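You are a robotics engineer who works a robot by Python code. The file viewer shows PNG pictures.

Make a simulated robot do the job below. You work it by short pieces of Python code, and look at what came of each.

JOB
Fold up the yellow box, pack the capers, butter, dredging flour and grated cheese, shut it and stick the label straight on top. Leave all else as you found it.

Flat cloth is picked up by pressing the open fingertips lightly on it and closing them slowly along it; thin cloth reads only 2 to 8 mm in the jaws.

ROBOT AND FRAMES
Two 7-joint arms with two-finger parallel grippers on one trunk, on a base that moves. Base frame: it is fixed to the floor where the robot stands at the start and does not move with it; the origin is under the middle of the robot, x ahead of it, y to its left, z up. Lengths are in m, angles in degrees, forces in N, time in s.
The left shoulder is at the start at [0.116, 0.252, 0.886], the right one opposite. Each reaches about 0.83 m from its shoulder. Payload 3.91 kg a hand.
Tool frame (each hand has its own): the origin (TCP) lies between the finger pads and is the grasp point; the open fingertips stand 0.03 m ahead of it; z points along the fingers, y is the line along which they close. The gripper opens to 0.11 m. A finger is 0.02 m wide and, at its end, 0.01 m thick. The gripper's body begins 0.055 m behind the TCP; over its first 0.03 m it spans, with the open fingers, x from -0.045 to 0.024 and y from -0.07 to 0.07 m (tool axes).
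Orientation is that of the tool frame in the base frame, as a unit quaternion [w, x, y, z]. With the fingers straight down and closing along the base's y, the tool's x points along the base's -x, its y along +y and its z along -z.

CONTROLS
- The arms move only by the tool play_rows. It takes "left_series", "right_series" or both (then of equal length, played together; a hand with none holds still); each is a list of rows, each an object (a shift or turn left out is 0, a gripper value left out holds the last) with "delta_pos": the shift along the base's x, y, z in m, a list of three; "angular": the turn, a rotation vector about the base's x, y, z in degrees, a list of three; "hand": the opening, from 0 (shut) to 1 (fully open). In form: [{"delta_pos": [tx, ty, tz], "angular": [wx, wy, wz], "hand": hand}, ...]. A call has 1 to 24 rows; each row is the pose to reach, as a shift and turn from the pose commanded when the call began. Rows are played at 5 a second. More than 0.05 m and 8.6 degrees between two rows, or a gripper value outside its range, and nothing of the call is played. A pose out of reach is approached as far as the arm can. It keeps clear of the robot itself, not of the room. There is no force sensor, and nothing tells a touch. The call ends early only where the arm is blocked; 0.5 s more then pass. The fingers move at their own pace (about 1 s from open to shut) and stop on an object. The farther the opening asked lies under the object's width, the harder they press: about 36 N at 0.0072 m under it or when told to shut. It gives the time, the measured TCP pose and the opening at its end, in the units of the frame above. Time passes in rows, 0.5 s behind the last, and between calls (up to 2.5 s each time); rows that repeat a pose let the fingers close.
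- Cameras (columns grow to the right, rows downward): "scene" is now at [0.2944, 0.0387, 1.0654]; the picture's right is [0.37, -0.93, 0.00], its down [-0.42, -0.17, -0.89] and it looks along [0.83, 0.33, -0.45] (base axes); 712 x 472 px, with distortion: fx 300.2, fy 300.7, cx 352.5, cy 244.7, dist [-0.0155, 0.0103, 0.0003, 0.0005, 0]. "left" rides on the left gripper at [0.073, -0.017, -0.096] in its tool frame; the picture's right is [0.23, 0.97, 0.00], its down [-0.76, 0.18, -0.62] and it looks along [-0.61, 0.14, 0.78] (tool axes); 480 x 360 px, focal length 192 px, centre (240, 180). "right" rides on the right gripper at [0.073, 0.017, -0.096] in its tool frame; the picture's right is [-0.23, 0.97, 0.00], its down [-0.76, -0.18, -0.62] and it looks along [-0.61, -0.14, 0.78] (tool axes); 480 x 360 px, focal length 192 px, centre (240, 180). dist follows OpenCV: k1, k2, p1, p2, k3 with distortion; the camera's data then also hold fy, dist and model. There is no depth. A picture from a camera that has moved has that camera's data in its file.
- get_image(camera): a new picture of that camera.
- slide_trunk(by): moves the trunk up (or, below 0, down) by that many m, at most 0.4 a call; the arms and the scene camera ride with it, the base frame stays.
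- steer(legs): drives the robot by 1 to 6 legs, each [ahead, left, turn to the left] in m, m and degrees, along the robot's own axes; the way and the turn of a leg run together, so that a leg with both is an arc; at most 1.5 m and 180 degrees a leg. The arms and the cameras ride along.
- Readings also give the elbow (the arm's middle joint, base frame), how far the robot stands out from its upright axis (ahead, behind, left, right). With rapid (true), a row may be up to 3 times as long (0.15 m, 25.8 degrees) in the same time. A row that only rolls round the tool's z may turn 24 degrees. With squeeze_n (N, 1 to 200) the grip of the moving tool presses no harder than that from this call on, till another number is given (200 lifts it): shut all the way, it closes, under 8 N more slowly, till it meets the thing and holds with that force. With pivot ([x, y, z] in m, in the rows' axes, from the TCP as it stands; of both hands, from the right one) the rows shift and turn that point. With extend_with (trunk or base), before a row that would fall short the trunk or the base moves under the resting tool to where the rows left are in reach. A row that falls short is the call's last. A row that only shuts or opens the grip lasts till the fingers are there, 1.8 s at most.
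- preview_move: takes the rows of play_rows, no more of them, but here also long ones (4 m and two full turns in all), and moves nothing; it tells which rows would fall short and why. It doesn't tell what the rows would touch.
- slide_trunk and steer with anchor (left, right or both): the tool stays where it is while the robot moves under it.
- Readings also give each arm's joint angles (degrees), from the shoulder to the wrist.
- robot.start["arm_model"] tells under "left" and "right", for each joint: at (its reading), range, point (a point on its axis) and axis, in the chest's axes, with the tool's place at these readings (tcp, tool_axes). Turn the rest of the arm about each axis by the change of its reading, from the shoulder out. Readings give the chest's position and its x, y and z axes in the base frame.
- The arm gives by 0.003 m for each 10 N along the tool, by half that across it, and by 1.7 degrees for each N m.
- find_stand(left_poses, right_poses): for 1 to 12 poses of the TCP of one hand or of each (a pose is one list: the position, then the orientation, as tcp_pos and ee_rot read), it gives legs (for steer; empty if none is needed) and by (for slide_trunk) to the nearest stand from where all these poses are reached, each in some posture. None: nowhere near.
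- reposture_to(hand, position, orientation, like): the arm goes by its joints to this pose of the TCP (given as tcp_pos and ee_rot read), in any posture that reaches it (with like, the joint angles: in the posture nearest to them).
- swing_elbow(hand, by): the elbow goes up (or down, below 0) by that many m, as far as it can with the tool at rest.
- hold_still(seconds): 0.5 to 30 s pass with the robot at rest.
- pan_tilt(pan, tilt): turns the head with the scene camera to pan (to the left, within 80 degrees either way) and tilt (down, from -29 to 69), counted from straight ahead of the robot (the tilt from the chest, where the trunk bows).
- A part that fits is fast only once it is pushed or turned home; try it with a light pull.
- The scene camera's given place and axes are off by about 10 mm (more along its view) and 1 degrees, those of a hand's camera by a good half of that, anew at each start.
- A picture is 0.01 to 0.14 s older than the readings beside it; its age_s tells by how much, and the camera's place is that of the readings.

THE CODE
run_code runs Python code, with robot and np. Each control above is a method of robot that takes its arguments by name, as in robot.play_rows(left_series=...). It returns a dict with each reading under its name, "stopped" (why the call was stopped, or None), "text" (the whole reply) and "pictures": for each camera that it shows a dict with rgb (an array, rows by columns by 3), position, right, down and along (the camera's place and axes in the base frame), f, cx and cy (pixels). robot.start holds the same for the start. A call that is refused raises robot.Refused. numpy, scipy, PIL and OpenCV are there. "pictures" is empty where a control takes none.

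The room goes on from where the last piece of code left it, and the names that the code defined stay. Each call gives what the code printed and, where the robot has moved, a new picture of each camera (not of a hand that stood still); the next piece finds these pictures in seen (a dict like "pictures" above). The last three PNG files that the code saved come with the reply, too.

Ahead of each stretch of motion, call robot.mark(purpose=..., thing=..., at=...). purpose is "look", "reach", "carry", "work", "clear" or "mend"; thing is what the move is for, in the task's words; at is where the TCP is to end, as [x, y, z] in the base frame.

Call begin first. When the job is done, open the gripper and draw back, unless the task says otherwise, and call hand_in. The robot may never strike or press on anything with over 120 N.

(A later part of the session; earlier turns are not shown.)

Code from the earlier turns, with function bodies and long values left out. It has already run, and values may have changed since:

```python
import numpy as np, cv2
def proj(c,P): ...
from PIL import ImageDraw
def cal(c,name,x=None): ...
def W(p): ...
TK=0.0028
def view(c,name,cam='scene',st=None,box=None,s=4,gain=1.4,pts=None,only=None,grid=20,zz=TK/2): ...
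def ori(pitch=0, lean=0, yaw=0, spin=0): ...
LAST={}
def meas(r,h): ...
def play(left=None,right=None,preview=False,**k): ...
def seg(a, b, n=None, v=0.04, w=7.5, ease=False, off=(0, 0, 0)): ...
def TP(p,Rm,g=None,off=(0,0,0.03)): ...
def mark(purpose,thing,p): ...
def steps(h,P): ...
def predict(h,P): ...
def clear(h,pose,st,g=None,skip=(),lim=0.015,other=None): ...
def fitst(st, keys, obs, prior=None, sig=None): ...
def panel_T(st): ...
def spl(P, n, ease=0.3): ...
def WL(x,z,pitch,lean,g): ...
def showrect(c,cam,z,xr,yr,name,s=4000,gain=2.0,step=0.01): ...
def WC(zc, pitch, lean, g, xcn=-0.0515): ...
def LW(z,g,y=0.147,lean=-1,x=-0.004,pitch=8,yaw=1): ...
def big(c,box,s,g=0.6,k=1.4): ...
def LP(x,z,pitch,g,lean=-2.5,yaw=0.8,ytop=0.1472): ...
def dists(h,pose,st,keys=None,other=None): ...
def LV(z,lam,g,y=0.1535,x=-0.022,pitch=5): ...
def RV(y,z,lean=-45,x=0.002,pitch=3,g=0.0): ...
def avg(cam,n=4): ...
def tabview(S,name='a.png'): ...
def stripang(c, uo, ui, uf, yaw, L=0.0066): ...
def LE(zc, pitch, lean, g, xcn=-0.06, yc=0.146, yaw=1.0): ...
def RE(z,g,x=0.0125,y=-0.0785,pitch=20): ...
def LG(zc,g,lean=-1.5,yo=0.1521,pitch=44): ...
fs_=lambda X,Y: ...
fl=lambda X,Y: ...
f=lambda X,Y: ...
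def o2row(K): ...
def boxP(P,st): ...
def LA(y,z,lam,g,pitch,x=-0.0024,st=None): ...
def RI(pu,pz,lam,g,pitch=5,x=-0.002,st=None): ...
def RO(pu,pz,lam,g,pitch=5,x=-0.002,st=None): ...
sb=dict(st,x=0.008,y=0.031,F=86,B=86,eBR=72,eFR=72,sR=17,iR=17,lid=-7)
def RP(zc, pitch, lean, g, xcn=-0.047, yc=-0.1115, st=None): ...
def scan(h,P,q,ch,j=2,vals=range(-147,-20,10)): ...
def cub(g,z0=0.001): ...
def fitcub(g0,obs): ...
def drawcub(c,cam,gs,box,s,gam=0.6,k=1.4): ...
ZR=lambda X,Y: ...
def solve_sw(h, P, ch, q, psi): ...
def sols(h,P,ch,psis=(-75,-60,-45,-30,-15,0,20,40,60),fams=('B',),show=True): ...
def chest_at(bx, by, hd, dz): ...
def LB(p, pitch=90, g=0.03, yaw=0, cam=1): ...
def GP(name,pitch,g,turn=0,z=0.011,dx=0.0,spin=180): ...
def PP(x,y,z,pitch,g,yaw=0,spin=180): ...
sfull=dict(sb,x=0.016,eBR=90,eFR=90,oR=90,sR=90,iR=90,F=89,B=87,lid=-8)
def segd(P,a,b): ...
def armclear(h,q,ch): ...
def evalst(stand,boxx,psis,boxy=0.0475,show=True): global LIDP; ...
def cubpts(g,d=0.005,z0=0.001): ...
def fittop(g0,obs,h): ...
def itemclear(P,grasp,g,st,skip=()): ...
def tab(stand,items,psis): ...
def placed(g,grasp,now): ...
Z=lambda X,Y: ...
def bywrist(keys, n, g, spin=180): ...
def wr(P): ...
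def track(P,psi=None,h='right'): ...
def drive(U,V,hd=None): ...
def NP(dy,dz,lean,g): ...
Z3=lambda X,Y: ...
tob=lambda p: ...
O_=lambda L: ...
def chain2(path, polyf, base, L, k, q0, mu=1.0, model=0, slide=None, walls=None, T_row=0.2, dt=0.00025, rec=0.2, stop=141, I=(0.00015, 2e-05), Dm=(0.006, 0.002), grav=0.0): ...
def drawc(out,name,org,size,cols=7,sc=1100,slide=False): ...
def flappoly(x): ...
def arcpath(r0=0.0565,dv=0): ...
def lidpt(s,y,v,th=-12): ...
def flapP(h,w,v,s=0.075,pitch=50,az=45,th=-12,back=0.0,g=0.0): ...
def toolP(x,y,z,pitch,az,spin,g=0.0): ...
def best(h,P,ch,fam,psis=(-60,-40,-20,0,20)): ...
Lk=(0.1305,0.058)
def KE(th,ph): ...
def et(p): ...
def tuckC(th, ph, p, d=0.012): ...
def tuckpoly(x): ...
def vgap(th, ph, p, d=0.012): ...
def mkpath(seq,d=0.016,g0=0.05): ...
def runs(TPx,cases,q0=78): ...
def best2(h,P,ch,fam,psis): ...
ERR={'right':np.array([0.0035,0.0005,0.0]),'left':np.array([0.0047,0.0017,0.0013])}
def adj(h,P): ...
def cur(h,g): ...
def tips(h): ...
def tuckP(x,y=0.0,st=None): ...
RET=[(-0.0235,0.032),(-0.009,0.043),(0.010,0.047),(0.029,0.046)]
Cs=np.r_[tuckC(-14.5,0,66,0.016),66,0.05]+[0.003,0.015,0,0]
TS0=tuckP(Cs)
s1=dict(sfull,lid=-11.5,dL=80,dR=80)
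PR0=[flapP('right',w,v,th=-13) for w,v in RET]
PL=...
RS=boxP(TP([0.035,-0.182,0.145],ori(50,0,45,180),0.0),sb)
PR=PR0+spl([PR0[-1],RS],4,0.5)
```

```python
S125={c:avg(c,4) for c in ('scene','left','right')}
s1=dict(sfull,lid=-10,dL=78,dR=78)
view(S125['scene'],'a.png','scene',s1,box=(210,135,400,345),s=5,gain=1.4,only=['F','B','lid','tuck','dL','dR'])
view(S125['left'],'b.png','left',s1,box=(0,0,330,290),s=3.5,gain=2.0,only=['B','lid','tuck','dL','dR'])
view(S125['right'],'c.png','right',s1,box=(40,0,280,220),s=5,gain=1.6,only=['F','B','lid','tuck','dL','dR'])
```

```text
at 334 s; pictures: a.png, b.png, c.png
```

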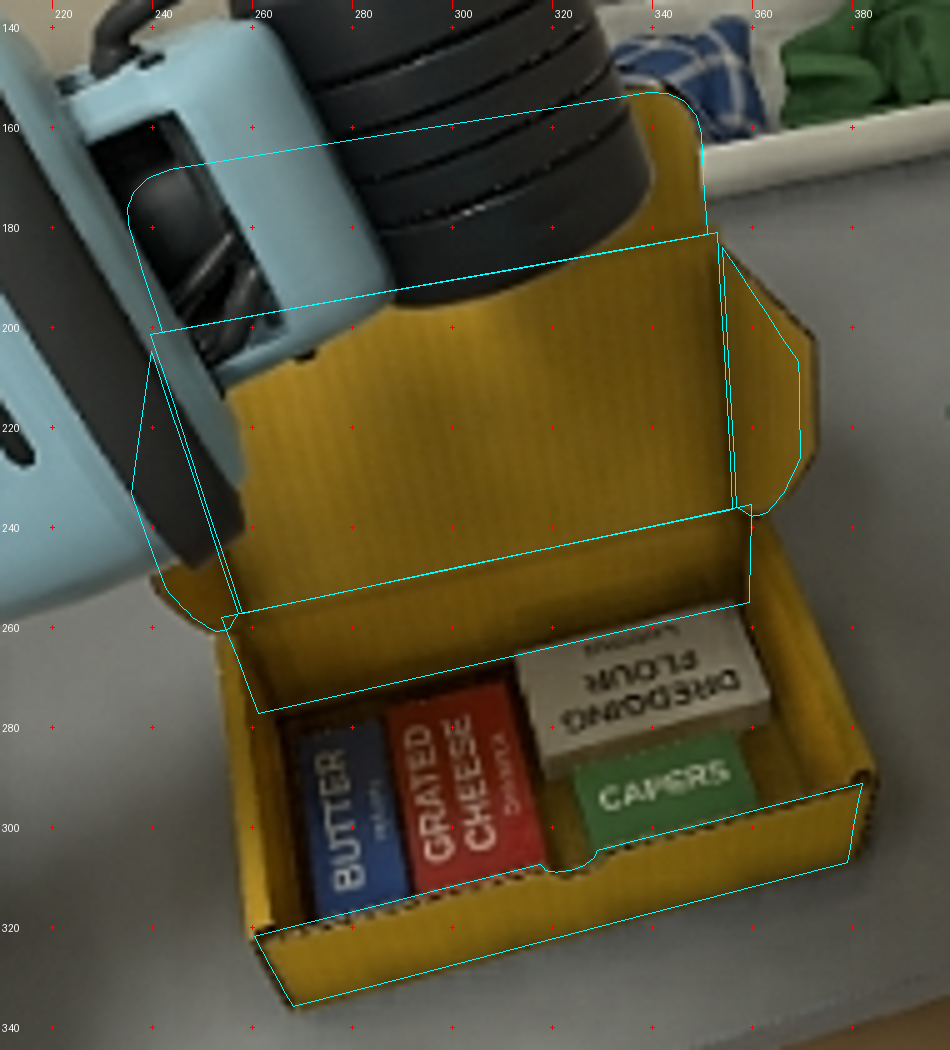

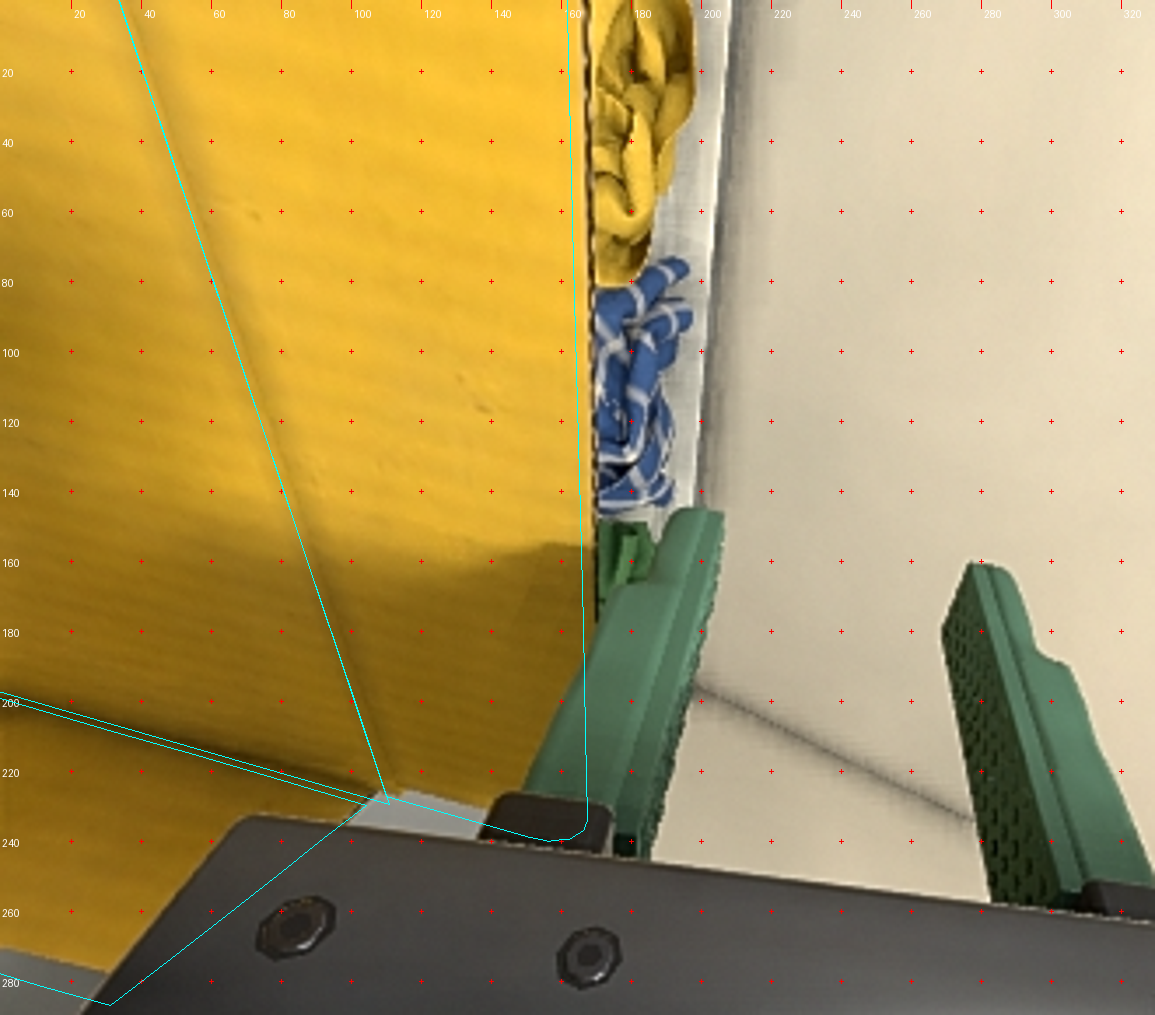

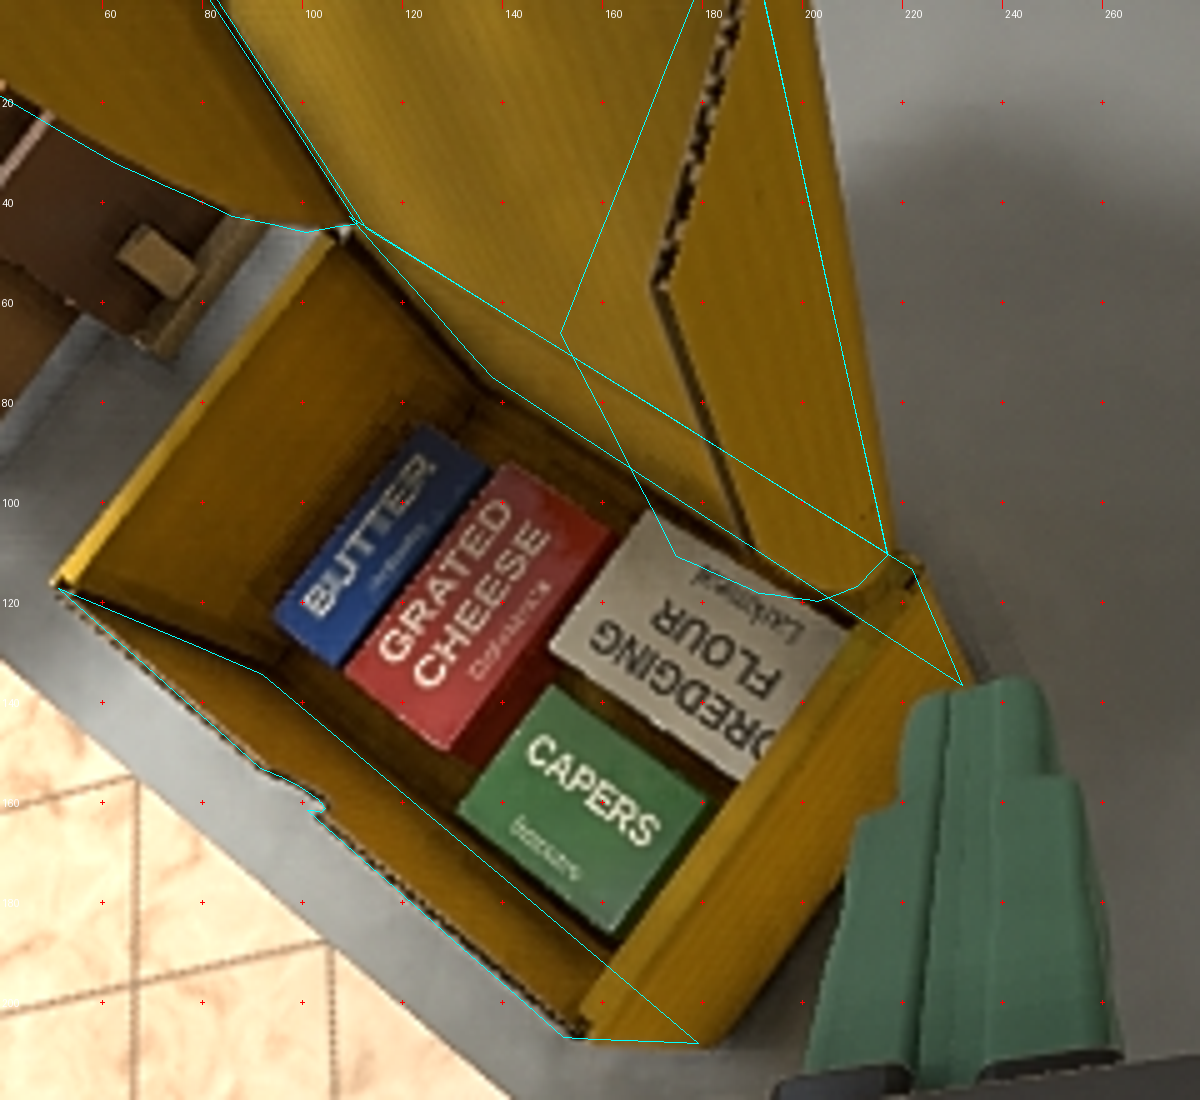

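```python
obs=[(S125['right'],'right','dR',(0.237,-0.1605),(171.5,57.3)),(S125['scene'],'scene','dR',(0.237,-0.1605),(372.3,202.7)),(S125['scene'],'scene','dR',(0.195,-0.1605),(373,222)),(S125['scene'],'scene','dL',(0.195,0.1605),(239.5,250.5)),(S125['left'],'left','lid',(0.264,-0.104),(109.5,226))]
s2=fitst(s1,['lid','dL','dR'],obs)
# tuck edge in the left camera against the lid angle
for ld in (-9,-10,-11,-12,-13,-14):
    TT=panel_T(dict(s2,lid=ld));E_=np.array([TT['tuck'][0]@[0.322,y,TK/2]+TT['tuck'][1] for y in (0.07,0.035,0.0)]);K_=np.array([TT['tuck'][0]@[0.264,y,TK]+TT['tuck'][1] for y in (0.07,0.0)])
    print(ld,tob(E_[2]),proj(cal(S125['left'],'left'),W(E_)).round(1).tolist(),proj(cal(S125['left'],'left'),W(K_)).round(1).tolist())
view(S125['right'],'c.png','right',s2,box=(40,0,280,220),s=4,gain=1.6,only=['F','B','lid','tuck','dL','dR'])
view(S125['scene'],'a.png','scene',s2,box=(210,135,400,345),s=4,gain=1.4,only=['F','B','lid','tuck','dL','dR'])
```

```text
{'lid': -13.0, 'dL': 72.9, 'dR': 67.3} [-1.0, 3.6, 0.6, -0.4, 0.5, -0.1, 0.0, -0.3, 5.7, -1.9]
-9 [0.1115 0.     0.2528] [[157.9, 19.1], [161.1, 105.9], [163.1, 161.3]] [[17.3, -21.9], [73.5, 135.7]]
-10 [0.1147 0.     0.2521] [[162.0, 19.6], [164.2, 104.1], [165.6, 158.7]] [[23.4, -20.6], [76.6, 134.2]]
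-11 [0.1179 0.     0.2513] [[165.7, 20.0], [167.0, 102.3], [167.9, 156.1]] [[29.2, -19.4], [79.6, 132.7]]
-12 [0.1211 0.     0.2504] [[169.0, 20.3], [169.6, 100.6], [170.0, 153.6]] [[34.6, -18.3], [82.4, 131.3]]
-13 [ 0.1243 -0.      0.2495] [[172.0, 20.6], [172.0, 98.9], [172.0, 151.1]] [[39.6, -17.3], [85.0, 129.9]]
-14 [0.1274 0.     0.2486] [[174.7, 20.9], [174.2, 97.3], [173.8, 148.8]] [[44.4, -16.3], [87.6, 128.5]]
at 334 s; pictures: c.png, a.png
```

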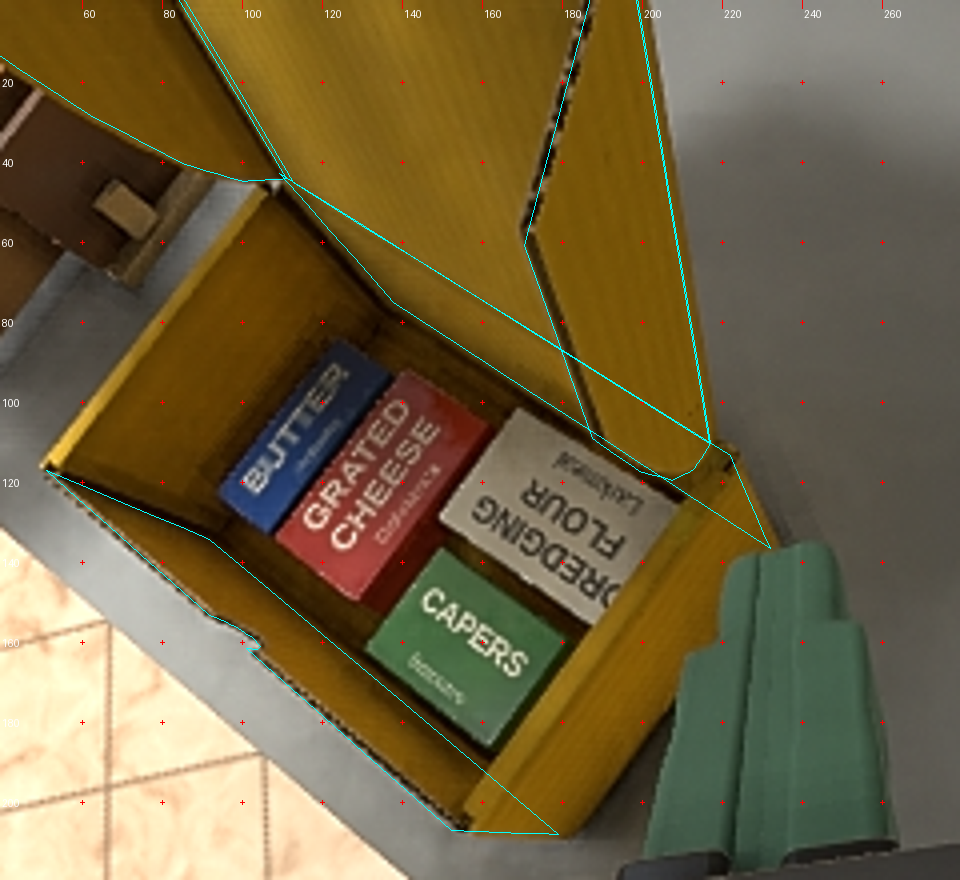

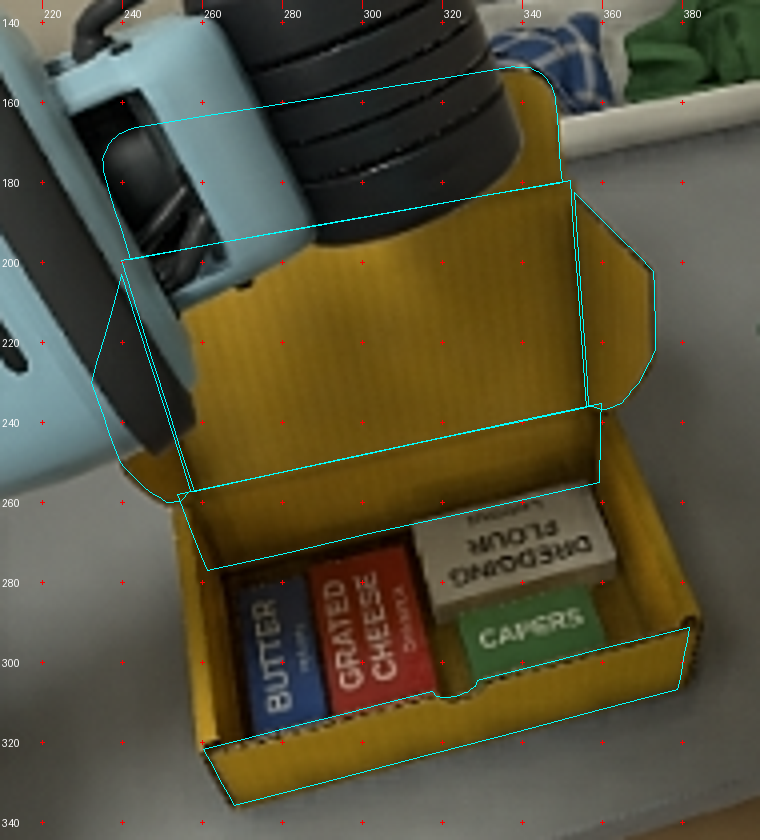

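```python
seqA=[(-15,0,66),(-14.5,10,67),(-14,24,70),(-14,40,74),(-14,56,78),(-14,72,82),(-14,86,84),(-12,96,83),(-6,101,79),(2,103,74),(10,103,69),(18,103,64),(26,104,58),(32,104,54),(35,104,52)]
PA=np.array([np.r_[tuckC(th,ph,p,0.016),p,0.05] for th,ph,p in seqA])
PA[0]+=[0.001,0.002,0,0];PA=np.vstack([Cs,(Cs+PA[0])/2,PA]);print(PA.round(4))
runs(PA,[(0,0,0.4,1,0),(0,0,1.2,1,0),(0.004,0,0.7,1.3,0),(-0.004,0,0.7,1.3,0),(0,0.003,0.7,1.3,0),(0,-0.003,0.7,1.3,0)],q0=75)
PL=[tuckP(x) for x in PA[1:]]
ths=[-15]+[s[0] for s in seqA];phs=[0]+[s[1] for s in seqA]
Rnow=cur('right',0.0)
tail=[flapP('right',w,v,th=th) for th,w,v in ((2,0.033,0.040),(10,0.012,0.037),(18,0.003,0.035),(26,0.003,0.035),(32,0.003,0.035),(35,0.003,0.035))]
PR=[Rnow]*8+seg(Rnow,tail[0],n=3)[:2]+tail
print(len(PL),len(PR),steps('left',adj('left',PL)),steps('right',adj('right',PR)));predict('left',PL);predict('right',PR)
for a,b,th,ph in zip(PL,PR,ths,phs):
    s_=dict(s2,lid=th+3,tuck=ph,dR=67)
    print(th,ph,'L',clear('left',a,s_,lim=0.012,other=b),'| R',(b[0]+b[1][:,2]*.03).round(3),clear('right',b,s_,lim=0.012))
play(left=adj('left',PL),right=adj('right',PR),preview=True);
```

```text
[[ 0.1402  0.2689 66.      0.05  ]
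 [ 0.14    0.2622 66.      0.05  ]
 [ 0.1398  0.2555 66.      0.05  ]
 [ 0.1272  0.2559 67.      0.05  ]
 [ 0.1113  0.2565 70.      0.05  ]
 [ 0.0955  0.2528 74.      0.05  ]
 [ 0.0817  0.2451 78.      0.05  ]
 [ 0.0707  0.2339 82.      0.05  ]
 [ 0.0645  0.2217 84.      0.05  ]
 [ 0.0577  0.2109 83.      0.05  ]
 [ 0.0445  0.2048 79.      0.05  ]
 [ 0.0281  0.198  74.      0.05  ]
 [ 0.0125  0.1903 69.      0.05  ]
 [-0.0019  0.1802 64.      0.05  ]
 [-0.0142  0.1674 58.      0.05  ]
 [-0.0228  0.1571 54.      0.05  ]
 [-0.0266  0.1516 52.      0.05  ]]
0 0 0.4 1 0 | -15/0 -17/28 -16/58 -16/87 -8/102 8/104 23/104 32/104 | end 32/104 max phi 104 tip  [-0.0387  0.1357] Fx 1.4
0 0 1.2 1 0 | -15/0 -17/28 -16/58 -16/87 -8/102 8/104 24/104 33/104 | end 33/104 max phi 104 tip  [-0.0388  0.1355] Fx 1.4
0.004 0 0.7 1.3 0 | -15/0 -18/26 -18/58 -18/88 -10/103 6/106 22/108 31/108 | end 31/108 max phi 108 tip  [-0.034   0.1358] Fx 1.4
-0.004 0 0.7 1.3 0 | -15/0 -16/29 -15/58 -15/87 -7/101 9/101 25/101 34/100 | end 34/100 max phi 102 tip  [-0.0433  0.1357] Fx 1.3
0 0.003 0.7 1.3 0 | -15/0 -18/23 -19/56 -19/86 -12/100 3/102 19/104 28/104 | end 28/104 max phi 104 tip  [-0.0332  0.1448] Fx 1.1
0 -0.003 0.7 1.3 0 | -15/-0 -17/33 -15/61 -15/89 -6/105 10/106 27/107 36/106 | end 36/106 max phi 107 tip  [-0.0409  0.1281] Fx 1.8
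16 16 (np.float64(0.019), np.float64(6.0)) (np.float64(0.023), np.float64(0.0))
left err 0.0 margin [ 74.  23.  59.  37. 142.  12. 150.] step 8.0 end [  67.    0.  -71.  107.   -3. -103.  -22.] elbow end [-0.2   0.34  0.19] y range 0.34 0.36
right err 0.0 margin [ 91.  77.  70.  25.  34.  77. 153.] step 6.0 end [  63.   61.  -64.  119. -130.   38.   19.] elbow end [-0.3  -0.42  0.28] y range -0.45 -0.42
-15 0 L tuck:f-tip:8 | R [ 0.048 -0.135  0.145] 
-15 0 L tuck:f-tip:1 | R [ 0.048 -0.135  0.145] 
-14.5 10 L tuck:f-tip:-1 | R [ 0.048 -0.135  0.145] 
-14 24 L tuck:f-tip:-1 | R [ 0.048 -0.135  0.145] 
-14 40 L tuck:f-tip:-2 | R [ 0.048 -0.135  0.145] 
-14 56 L tuck:f-tip:-2 | R [ 0.048 -0.135  0.145] 
-14 72 L tuck:f-tip:-2 | R [ 0.048 -0.135  0.145] 
-14 86 L tuck:f-tip:-2 | R [ 0.048 -0.135  0.145] 
-12 96 L tuck:f-tip:-2 | R [ 0.049 -0.123  0.144] 
-6 101 L tuck:f-tip:-1 | R [ 0.049 -0.11   0.143] 
2 103 L tuck:f-tip:-1 | R [ 0.05  -0.098  0.142] dR:f-tip:11
10 103 L tuck:f-tip:-0 | R [ 0.043 -0.077  0.135] dR:f-tip:-5
18 103 L tuck:f-tip:-1 | R [ 0.037 -0.067  0.129] dR:f-:-8
26 104 L tuck:f-tip:-1 | R [ 0.029 -0.067  0.12 ] dR:f-:-6
32 104 L tuck:f-tip:-2 | R [ 0.024 -0.067  0.113] dR:f-tip:-6
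35 104 L tuck:f-tip:-2 | R [ 0.021 -0.067  0.109] dR:f-:-6
every row is in reach
at 334 s; pictures: scene
```

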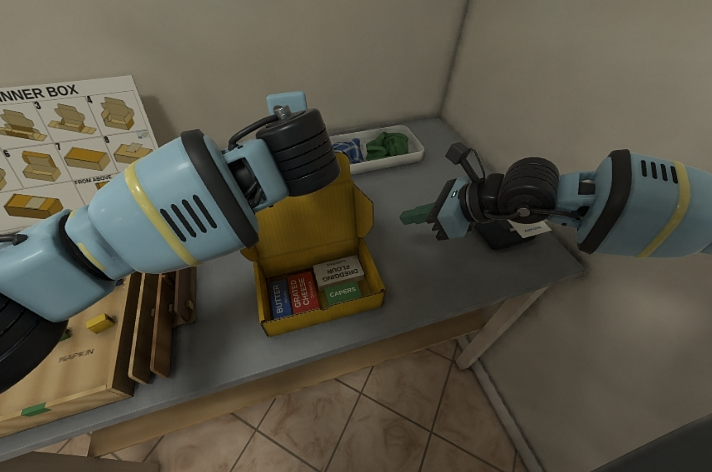

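```python
mark('work','tuck of the yellow box lid',PL[8][0])
r=play(left=adj('left',PL[:9]))
```

```text
t 336.3 stopped None
  left tcp [0.046  0.0456 0.2421] tip [0.0759 0.0444 0.239 ] err mm [2.8 0.5 4.1] deg [-0.  -1.1 -1.2] gap 0.0491 
     q [88.2, 4.7, -94.7, 100.1, -15.4, -92.6, 2.7] elbow [-0.14  0.37  0.28]
  right tcp [ 0.0299 -0.1525  0.1644] tip [ 0.0465 -0.1367  0.1451] err mm [ 2.8 -0.9 -0.9] deg [-0.1  0.  -0.2] gap 0.0 
     q [80.2, 70.2, -77.4, 114.1, -107.4, 30.7, 3.5] elbow [-0.31 -0.45  0.34]
at 336 s; pictures: scene, left
```

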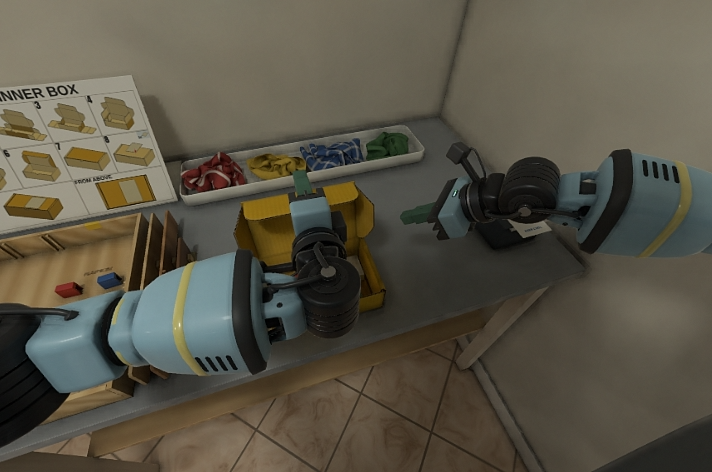

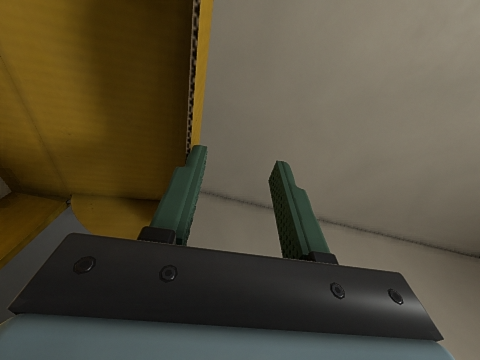

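```python
S126={c:avg(c,4) for c in ('scene','left','right')}
s3=dict(s2,lid=-12,tuck=95)
view(S126['scene'],'a.png','scene',s3,box=(220,150,400,320),s=6,gain=1.4,only=['F','B','lid','tuck','dL','dR'])
view(S126['left'],'b.png','left',s3,box=(0,0,330,290),s=3.5,gain=2.0,only=['B','lid','tuck','dL','dR'])
view(S126['right'],'c.png','right',s3,box=(40,0,280,220),s=4,gain=1.6,only=['F','B','lid','tuck','dL','dR'])
```

```text
at 336 s; pictures: a.png, b.png, c.png
```

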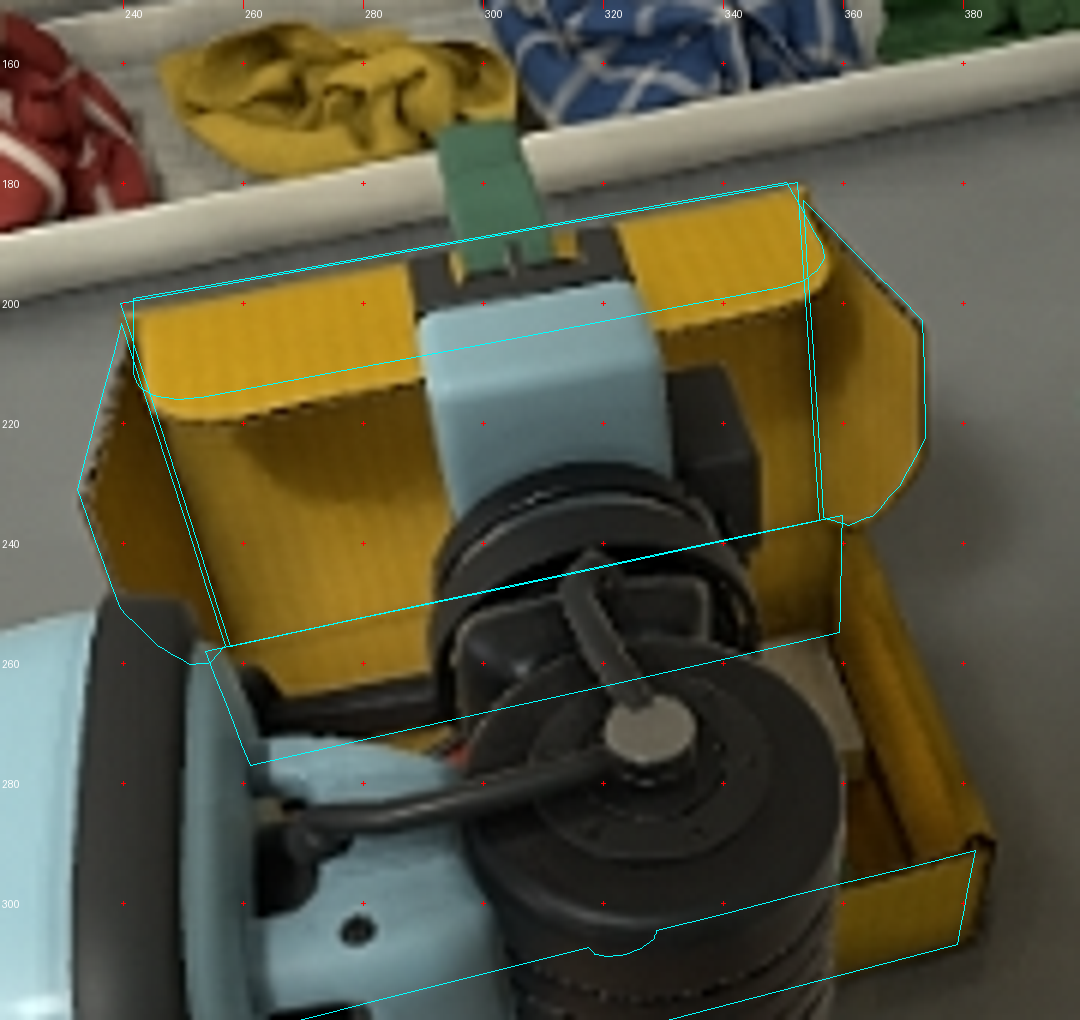

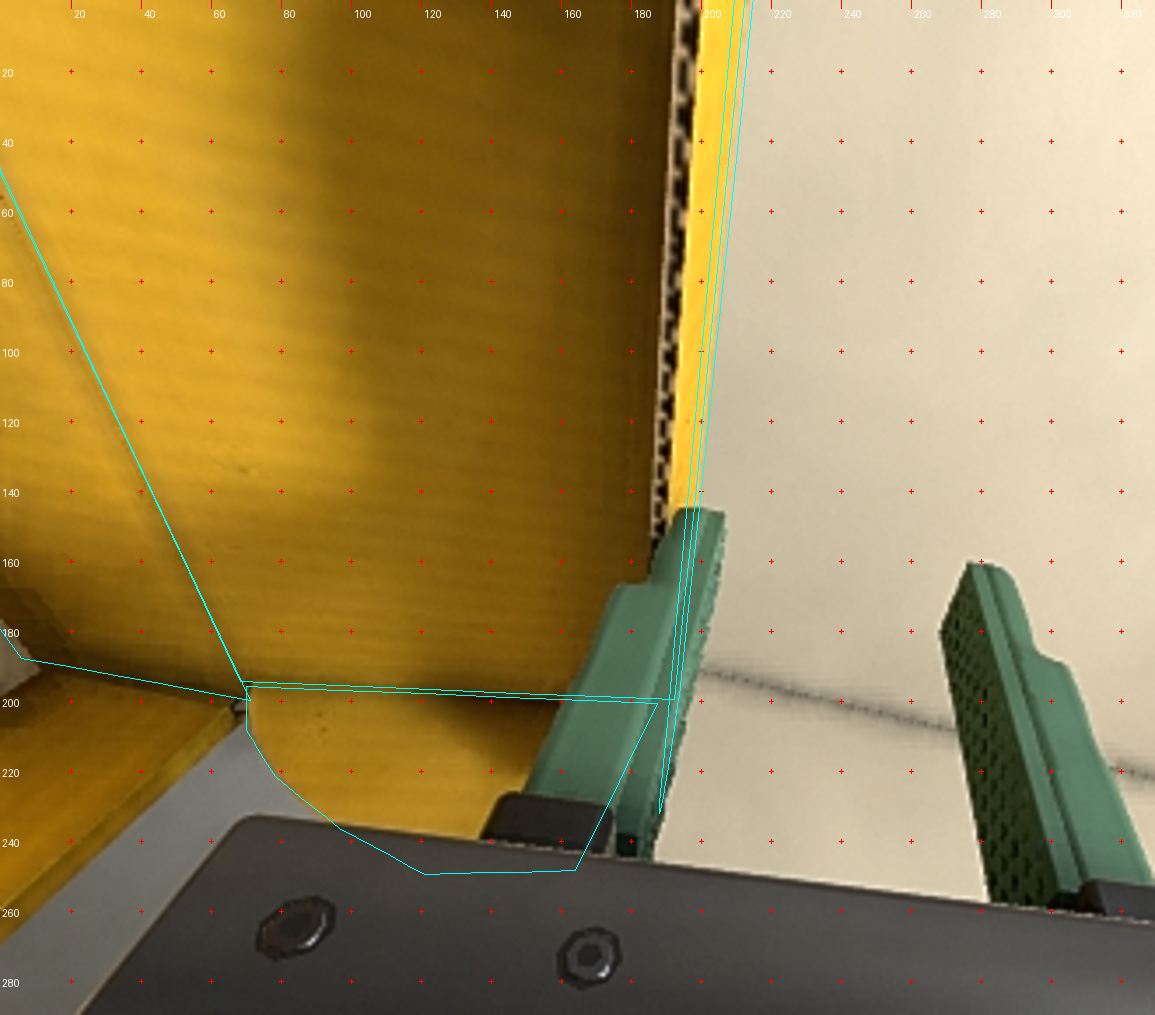

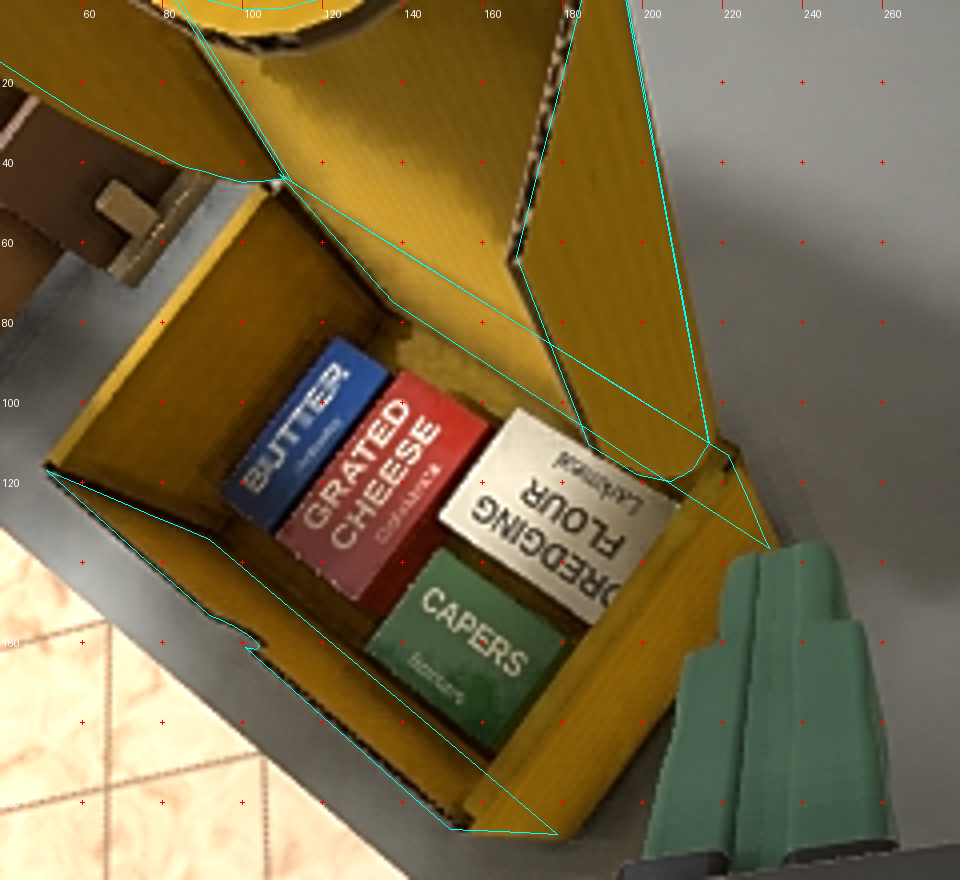

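```python
for ld,tk in ((-12,95),(-12,99),(-12,101),(-13,101),(-11,99)):
    TT=panel_T(dict(s2,lid=ld,tuck=tk));f=lambda x,y,z:W(TT['tuck'][0]@[x,y,z]+TT['tuck'][1])
    print(ld,tk,'L',proj(cal(S126['left'],'left'),np.array([f(0.322,y,TK/2) for y in (0.05,0.02,0.0)])).round(1).tolist(),'scene',proj(cal(S126['scene'],'scene'),np.array([f(0.322,y,0) for y in (0.07,-0.07)]+[f(0.264,y,0) for y in (0.07,-0.07)])).round(1).tolist())
p_,R_=meas(LAST['r'],'left');g_=LAST['r']['left_finger_gap']
def nearC(r=None):
    r=r or LAST['r'];p_,R_=meas(r,'left');g_=r['left_finger_gap'];c=[p_+R_@[0,s*g_/2,0.03] for s in (1,-1)];c.sort(key=lambda v:v[2]);return tob(c[0]),tob(c[1]),np.degrees(np.arccos(-R_[2,2]))
print(nearC(),PA[9])
TT=panel_T(dict(s2,lid=-12,tuck=100))
for nm,x,z in (('edge outer',0.322,0),('crease hinge',0.264,TK)): print(nm,tob(TT['tuck'][0]@[x,0,z]+TT['tuck'][1]))
print('lid hinge',tob(TT['lid'][0]@[0.1335,0,TK]+TT['lid'][1]),'front wall top inner',tob(TT['F'][0]@[-0.1328,0.03,TK]+TT['F'][1]))
view(S126['right'],'c.png','right',dict(s2,lid=-12,tuck=100),box=(40,0,280,120),s=5,gain=1.6,only=['F','B','lid','tuck','dL','dR'])
view(S126['scene'],'a.png','scene',dict(s2,lid=-12,tuck=100),box=(220,165,400,250),s=7,gain=1.4,only=['lid','tuck'],zz=0)
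```

```text
-12 95 L [[201.8, 80.2], [197.0, 131.9], [194.6, 158.2]] scene [[260.3, 213.6], [342.8, 198.1], [258.7, 195.6], [335.0, 182.0]]
-12 99 L [[194.0, 78.4], [190.4, 130.7], [188.6, 157.3]] scene [[260.9, 215.7], [343.0, 200.1], [258.7, 195.6], [335.0, 182.0]]
-12 101 L [[190.0, 77.5], [187.1, 130.0], [185.5, 156.8]] scene [[261.2, 216.6], [343.0, 201.0], [258.7, 195.6], [335.1, 182.1]]
-13 101 L [[192.1, 76.8], [188.8, 128.7], [187.2, 155.2]] scene [[261.0, 215.5], [342.7, 200.0], [258.7, 195.1], [334.8, 181.6]]
-11 99 L [[191.8, 79.1], [188.5, 132.1], [186.8, 159.0]] scene [[261.1, 216.8], [343.3, 201.2], [258.8, 196.2], [335.3, 182.5]]
(array([ 0.0564, -0.0018,  0.2146]), array([ 0.0614, -0.0019,  0.2634]), np.float64(84.10694299620718)) [ 0.0577  0.2109 83.      0.05  ]
edge outer [0.0472 0.     0.2026]
crease hinge [0.1047 0.     0.1948]
lid hinge [0.071  0.     0.0687] front wall top inner [-0.0686  0.03    0.0681]
at 336 s; pictures: c.png, a.png
```

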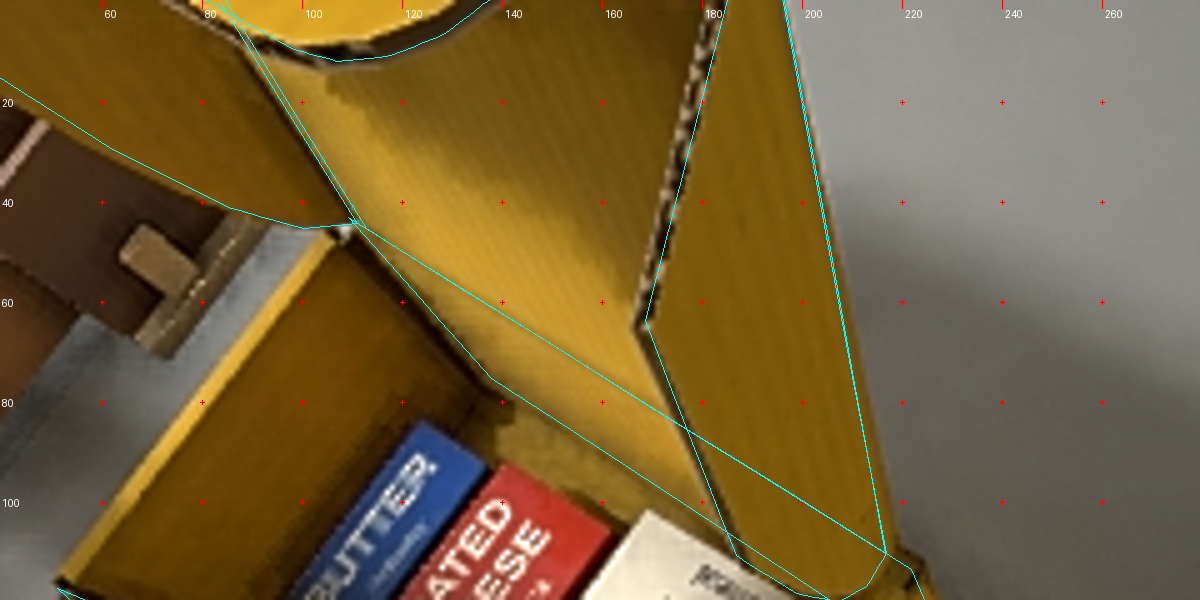

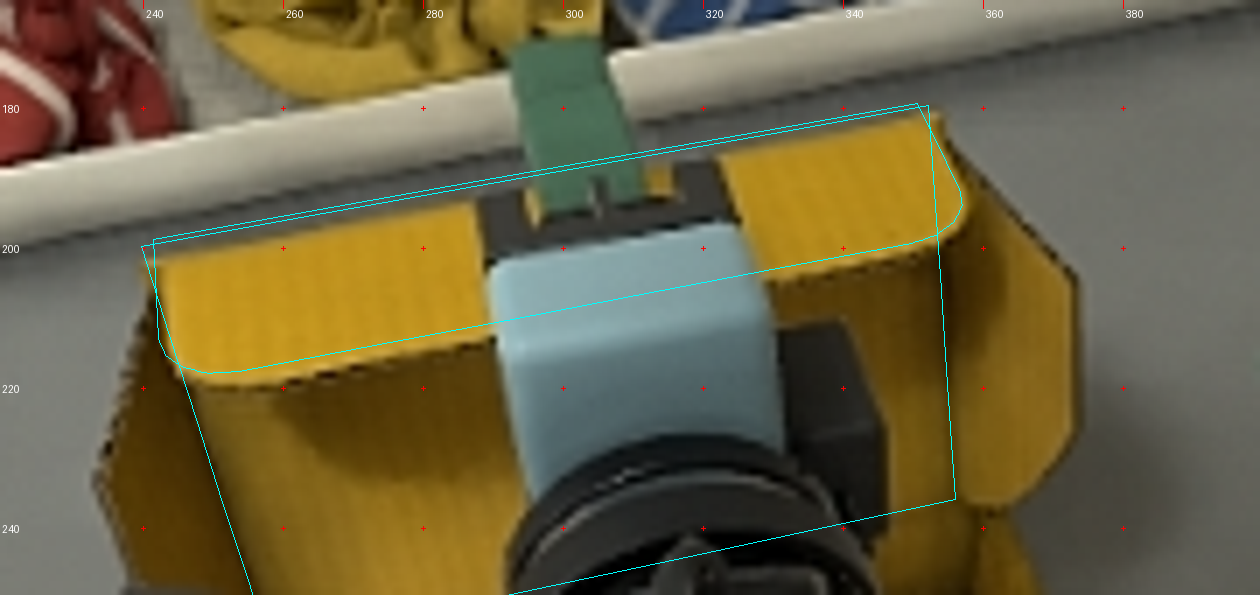

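```python
c=avg('left',8);S126['left']=c
cc=cal(c,'left');box=(150,110,230,200);s=12
im=big(c,box,s,0.6,1.5);d=ImageDraw.Draw(im);f=lambda uv:((uv[0]-box[0]+.5)*s,(uv[1]-box[1]+.5)*s)
p_,R_=meas(LAST['r'],'left');g_=LAST['r']['left_finger_gap']
sg=-1 if (R_@[0,-1,0])[2]<0 else 1
for xx,col in ((0.0097,(255,0,0)),(-0.0097,(255,0,255))):
    pts=np.array([p_+R_@[xx,sg*(g_/2+b),0.03-a] for a,b in [(0.04,0),(0,0),(0,0.0095),(0.022,0.0095),(0.022,0.015),(0.04,0.015)]])
    d.line([f(u) for u in proj(cc,W(pts))],fill=col)
TT=panel_T(dict(s2,lid=-12,tuck=99.5))
for z in (0,TK): d.line([f(u) for u in proj(cc,W(np.array([TT['tuck'][0]@[0.322,y,z]+TT['tuck'][1] for y in (0.04,0.008)])))],fill=(0,255,255))
im.save('a.png');big(c,box,s,0.6,1.5).save('b.png')
```

```text
at 336 s; pictures: a.png, b.png
```

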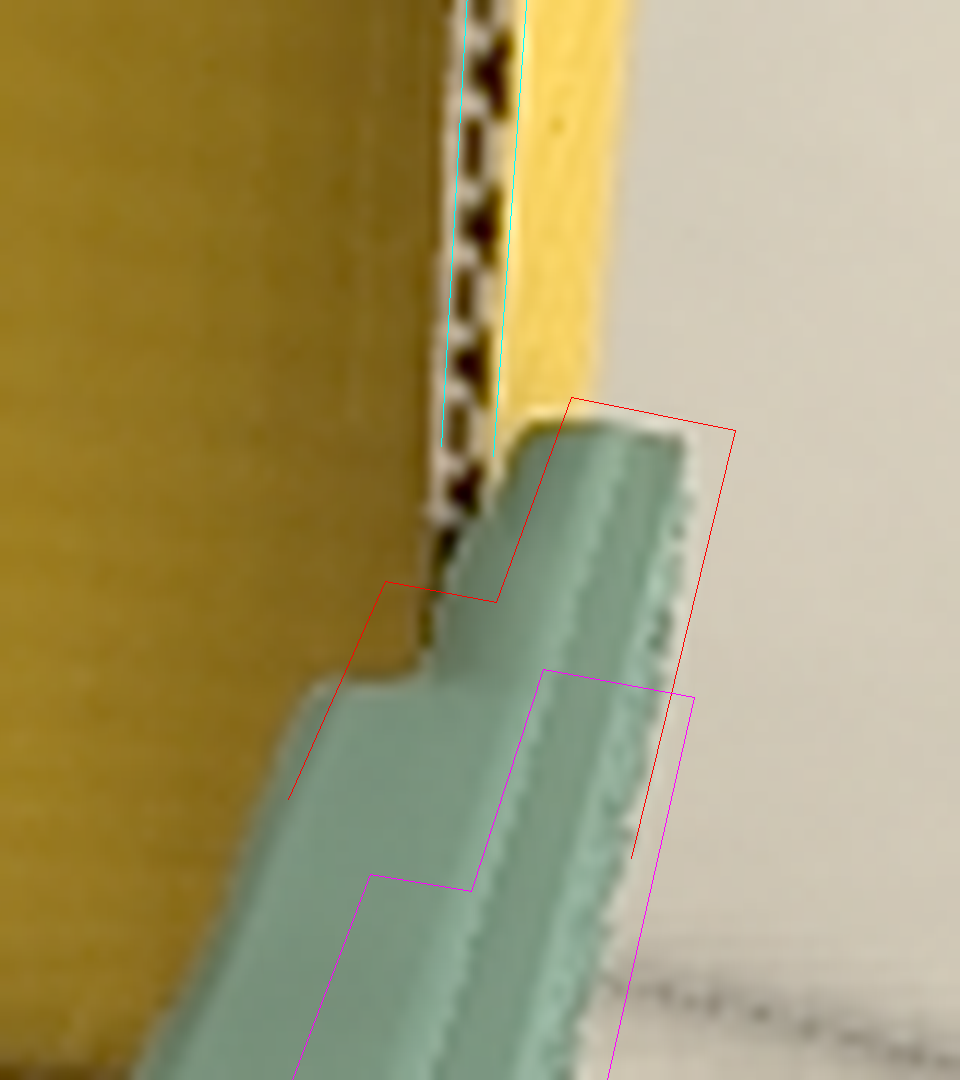

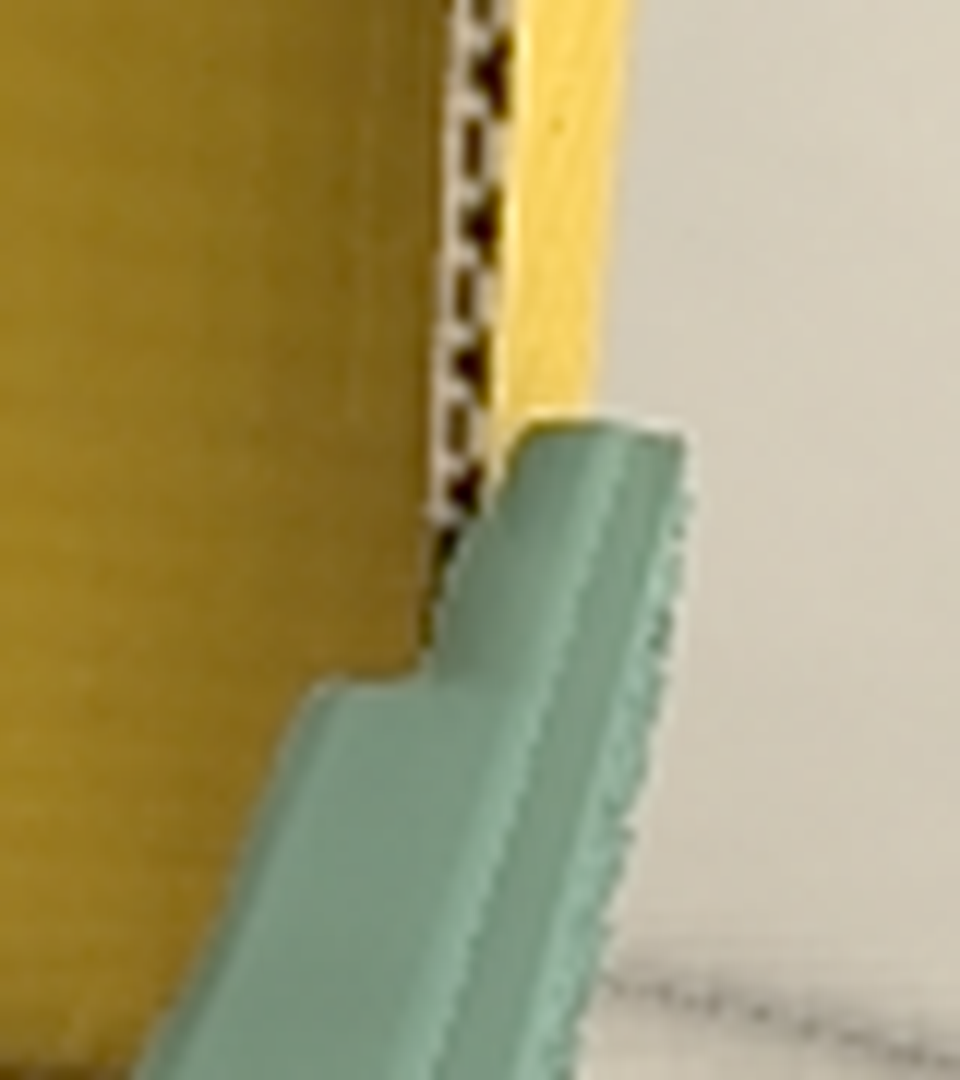

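```python
def tuckC2(th,ph,p,d=0.008):
    K,u,n=KE(th,ph);e,t=et(p);al=th+ph
    if al<=p+90: return K+u*(Lk[1]-d)+n*0.0038-t*0.012
    return K+u*(Lk[1]-d-0.0085)+n*0.0038-t*0.0035
print(tuckC2(-15,99.5,84),nearC()[0])
seqB=[(-12,101.5,81),(-6,102.5,77),(2,103,72),(10,103,67),(18,103,62),(26,103.5,57),(32,104,53),(35,104,51)]
PB=np.array([np.r_[tuckC2(th,ph,p),p,0.05] for th,ph,p in seqB]);print(PB.round(4))
ERR['left']=np.array([0.0035,0.0005,0.0035]);ERR['right']=np.array([0.0035,-0.0005,-0.0007])
PL=[tuckP(x) for x in PB];Rnow=cur('right',0.0)
tail=[flapP('right',w,v,th=th) for th,w,v in ((2,0.034,0.040),(10,0.013,0.037),(18,0.003,0.035),(26,0.003,0.035),(32,0.003,0.035),(35,0.003,0.035))]
PR=seg(Rnow,tail[0],n=3)[:2]+tail
print(len(PL),len(PR),steps('left',adj('left',PL)),steps('right',adj('right',PR)));predict('left',PL)
mark('work','lid of the yellow box',PL[-1][0])
r=play(left=adj('left',PL),right=adj('right',PR))
```

```text
[0.0566 0.2146] [ 0.0564 -0.0018  0.2146]
[[ 0.05    0.2117 81.      0.05  ]
 [ 0.0372  0.2076 77.      0.05  ]
 [ 0.0209  0.2006 72.      0.05  ]
 [ 0.0055  0.1915 67.      0.05  ]
 [-0.0085  0.1802 62.      0.05  ]
 [-0.0207  0.1665 57.      0.05  ]
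 [-0.0284  0.1549 53.      0.05  ]
 [-0.032   0.149  51.      0.05  ]]
8 8 (np.float64(0.015), np.float64(5.0)) (np.float64(0.023), np.float64(0.0))
left err 0.0 margin [ 84.  25.  56.  36. 150.  11. 159.] step 4.0 end [  75.    2.  -78.  107.    7. -104.  -12.] elbow end [-0.17  0.35  0.23] y range 0.35 0.36
t 338.4 stopped None
  left tcp [-0.0207  0.0482  0.1854] tip [0.003  0.0473 0.167 ] err mm [5.4 0.4 1.6] deg [-0.5 -1.1 -0.7] gap 0.0495 
     q [81.4, 4.4, -83.9, 107.9, 11.4, -101.3, -5.0] elbow [-0.16  0.36  0.25]
  right tcp [ 0.0084 -0.0819  0.1287] tip [ 0.0251 -0.0661  0.1094] err mm [ 7.2  0.5 -0.6] deg [ 0.1  0.1 -0.3] gap 0.0 
     q [73.3, 62.0, -76.6, 118.7, -132.5, 34.3, 25.5] elbow [-0.28 -0.42  0.3 ]
at 338 s; pictures: scene, right, left
```

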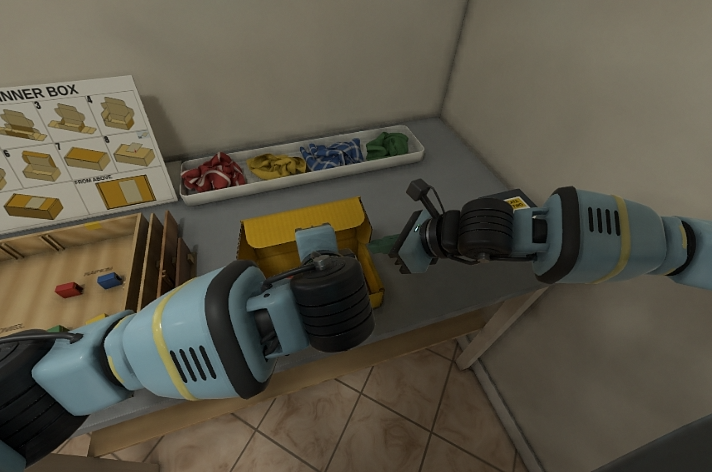

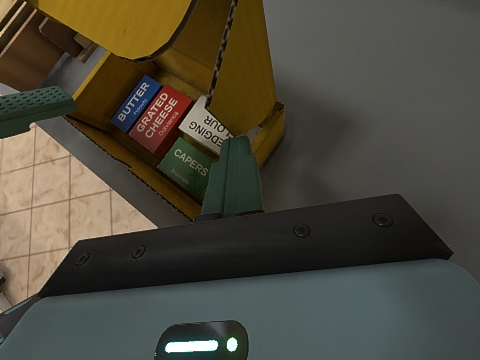

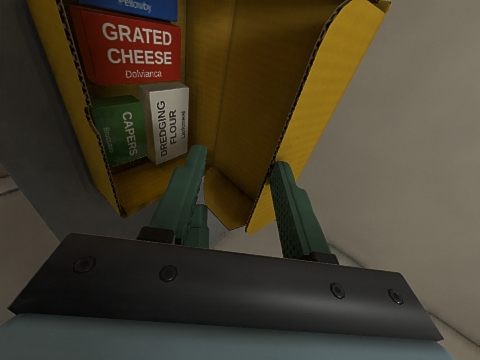

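```python
S127={c:avg(c,4) for c in ('scene','left','right')}
s3=dict(s2,lid=12,tuck=65,dR=67)
view(S127['scene'],'a.png','scene',s3,box=(220,170,420,320),s=6,gain=1.4,only=['F','B','lid','tuck','dL','dR'])
view(S127['left'],'b.png','left',s3,box=(40,0,400,260),s=3.3,gain=2.0,only=['F','B','lid','tuck','dL','dR'])
view(S127['right'],'c.png','right',s3,box=(0,0,310,230),s=4,gain=1.6,only=['F','B','lid','tuck','dL','dR'])
print(nearC())
```

```text
(array([-0.0292, -0.0005,  0.1474]), array([ 0.0012, -0.0006,  0.1865]), np.float64(52.08427156063692))
at 338 s; pictures: a.png, b.png, c.png
```

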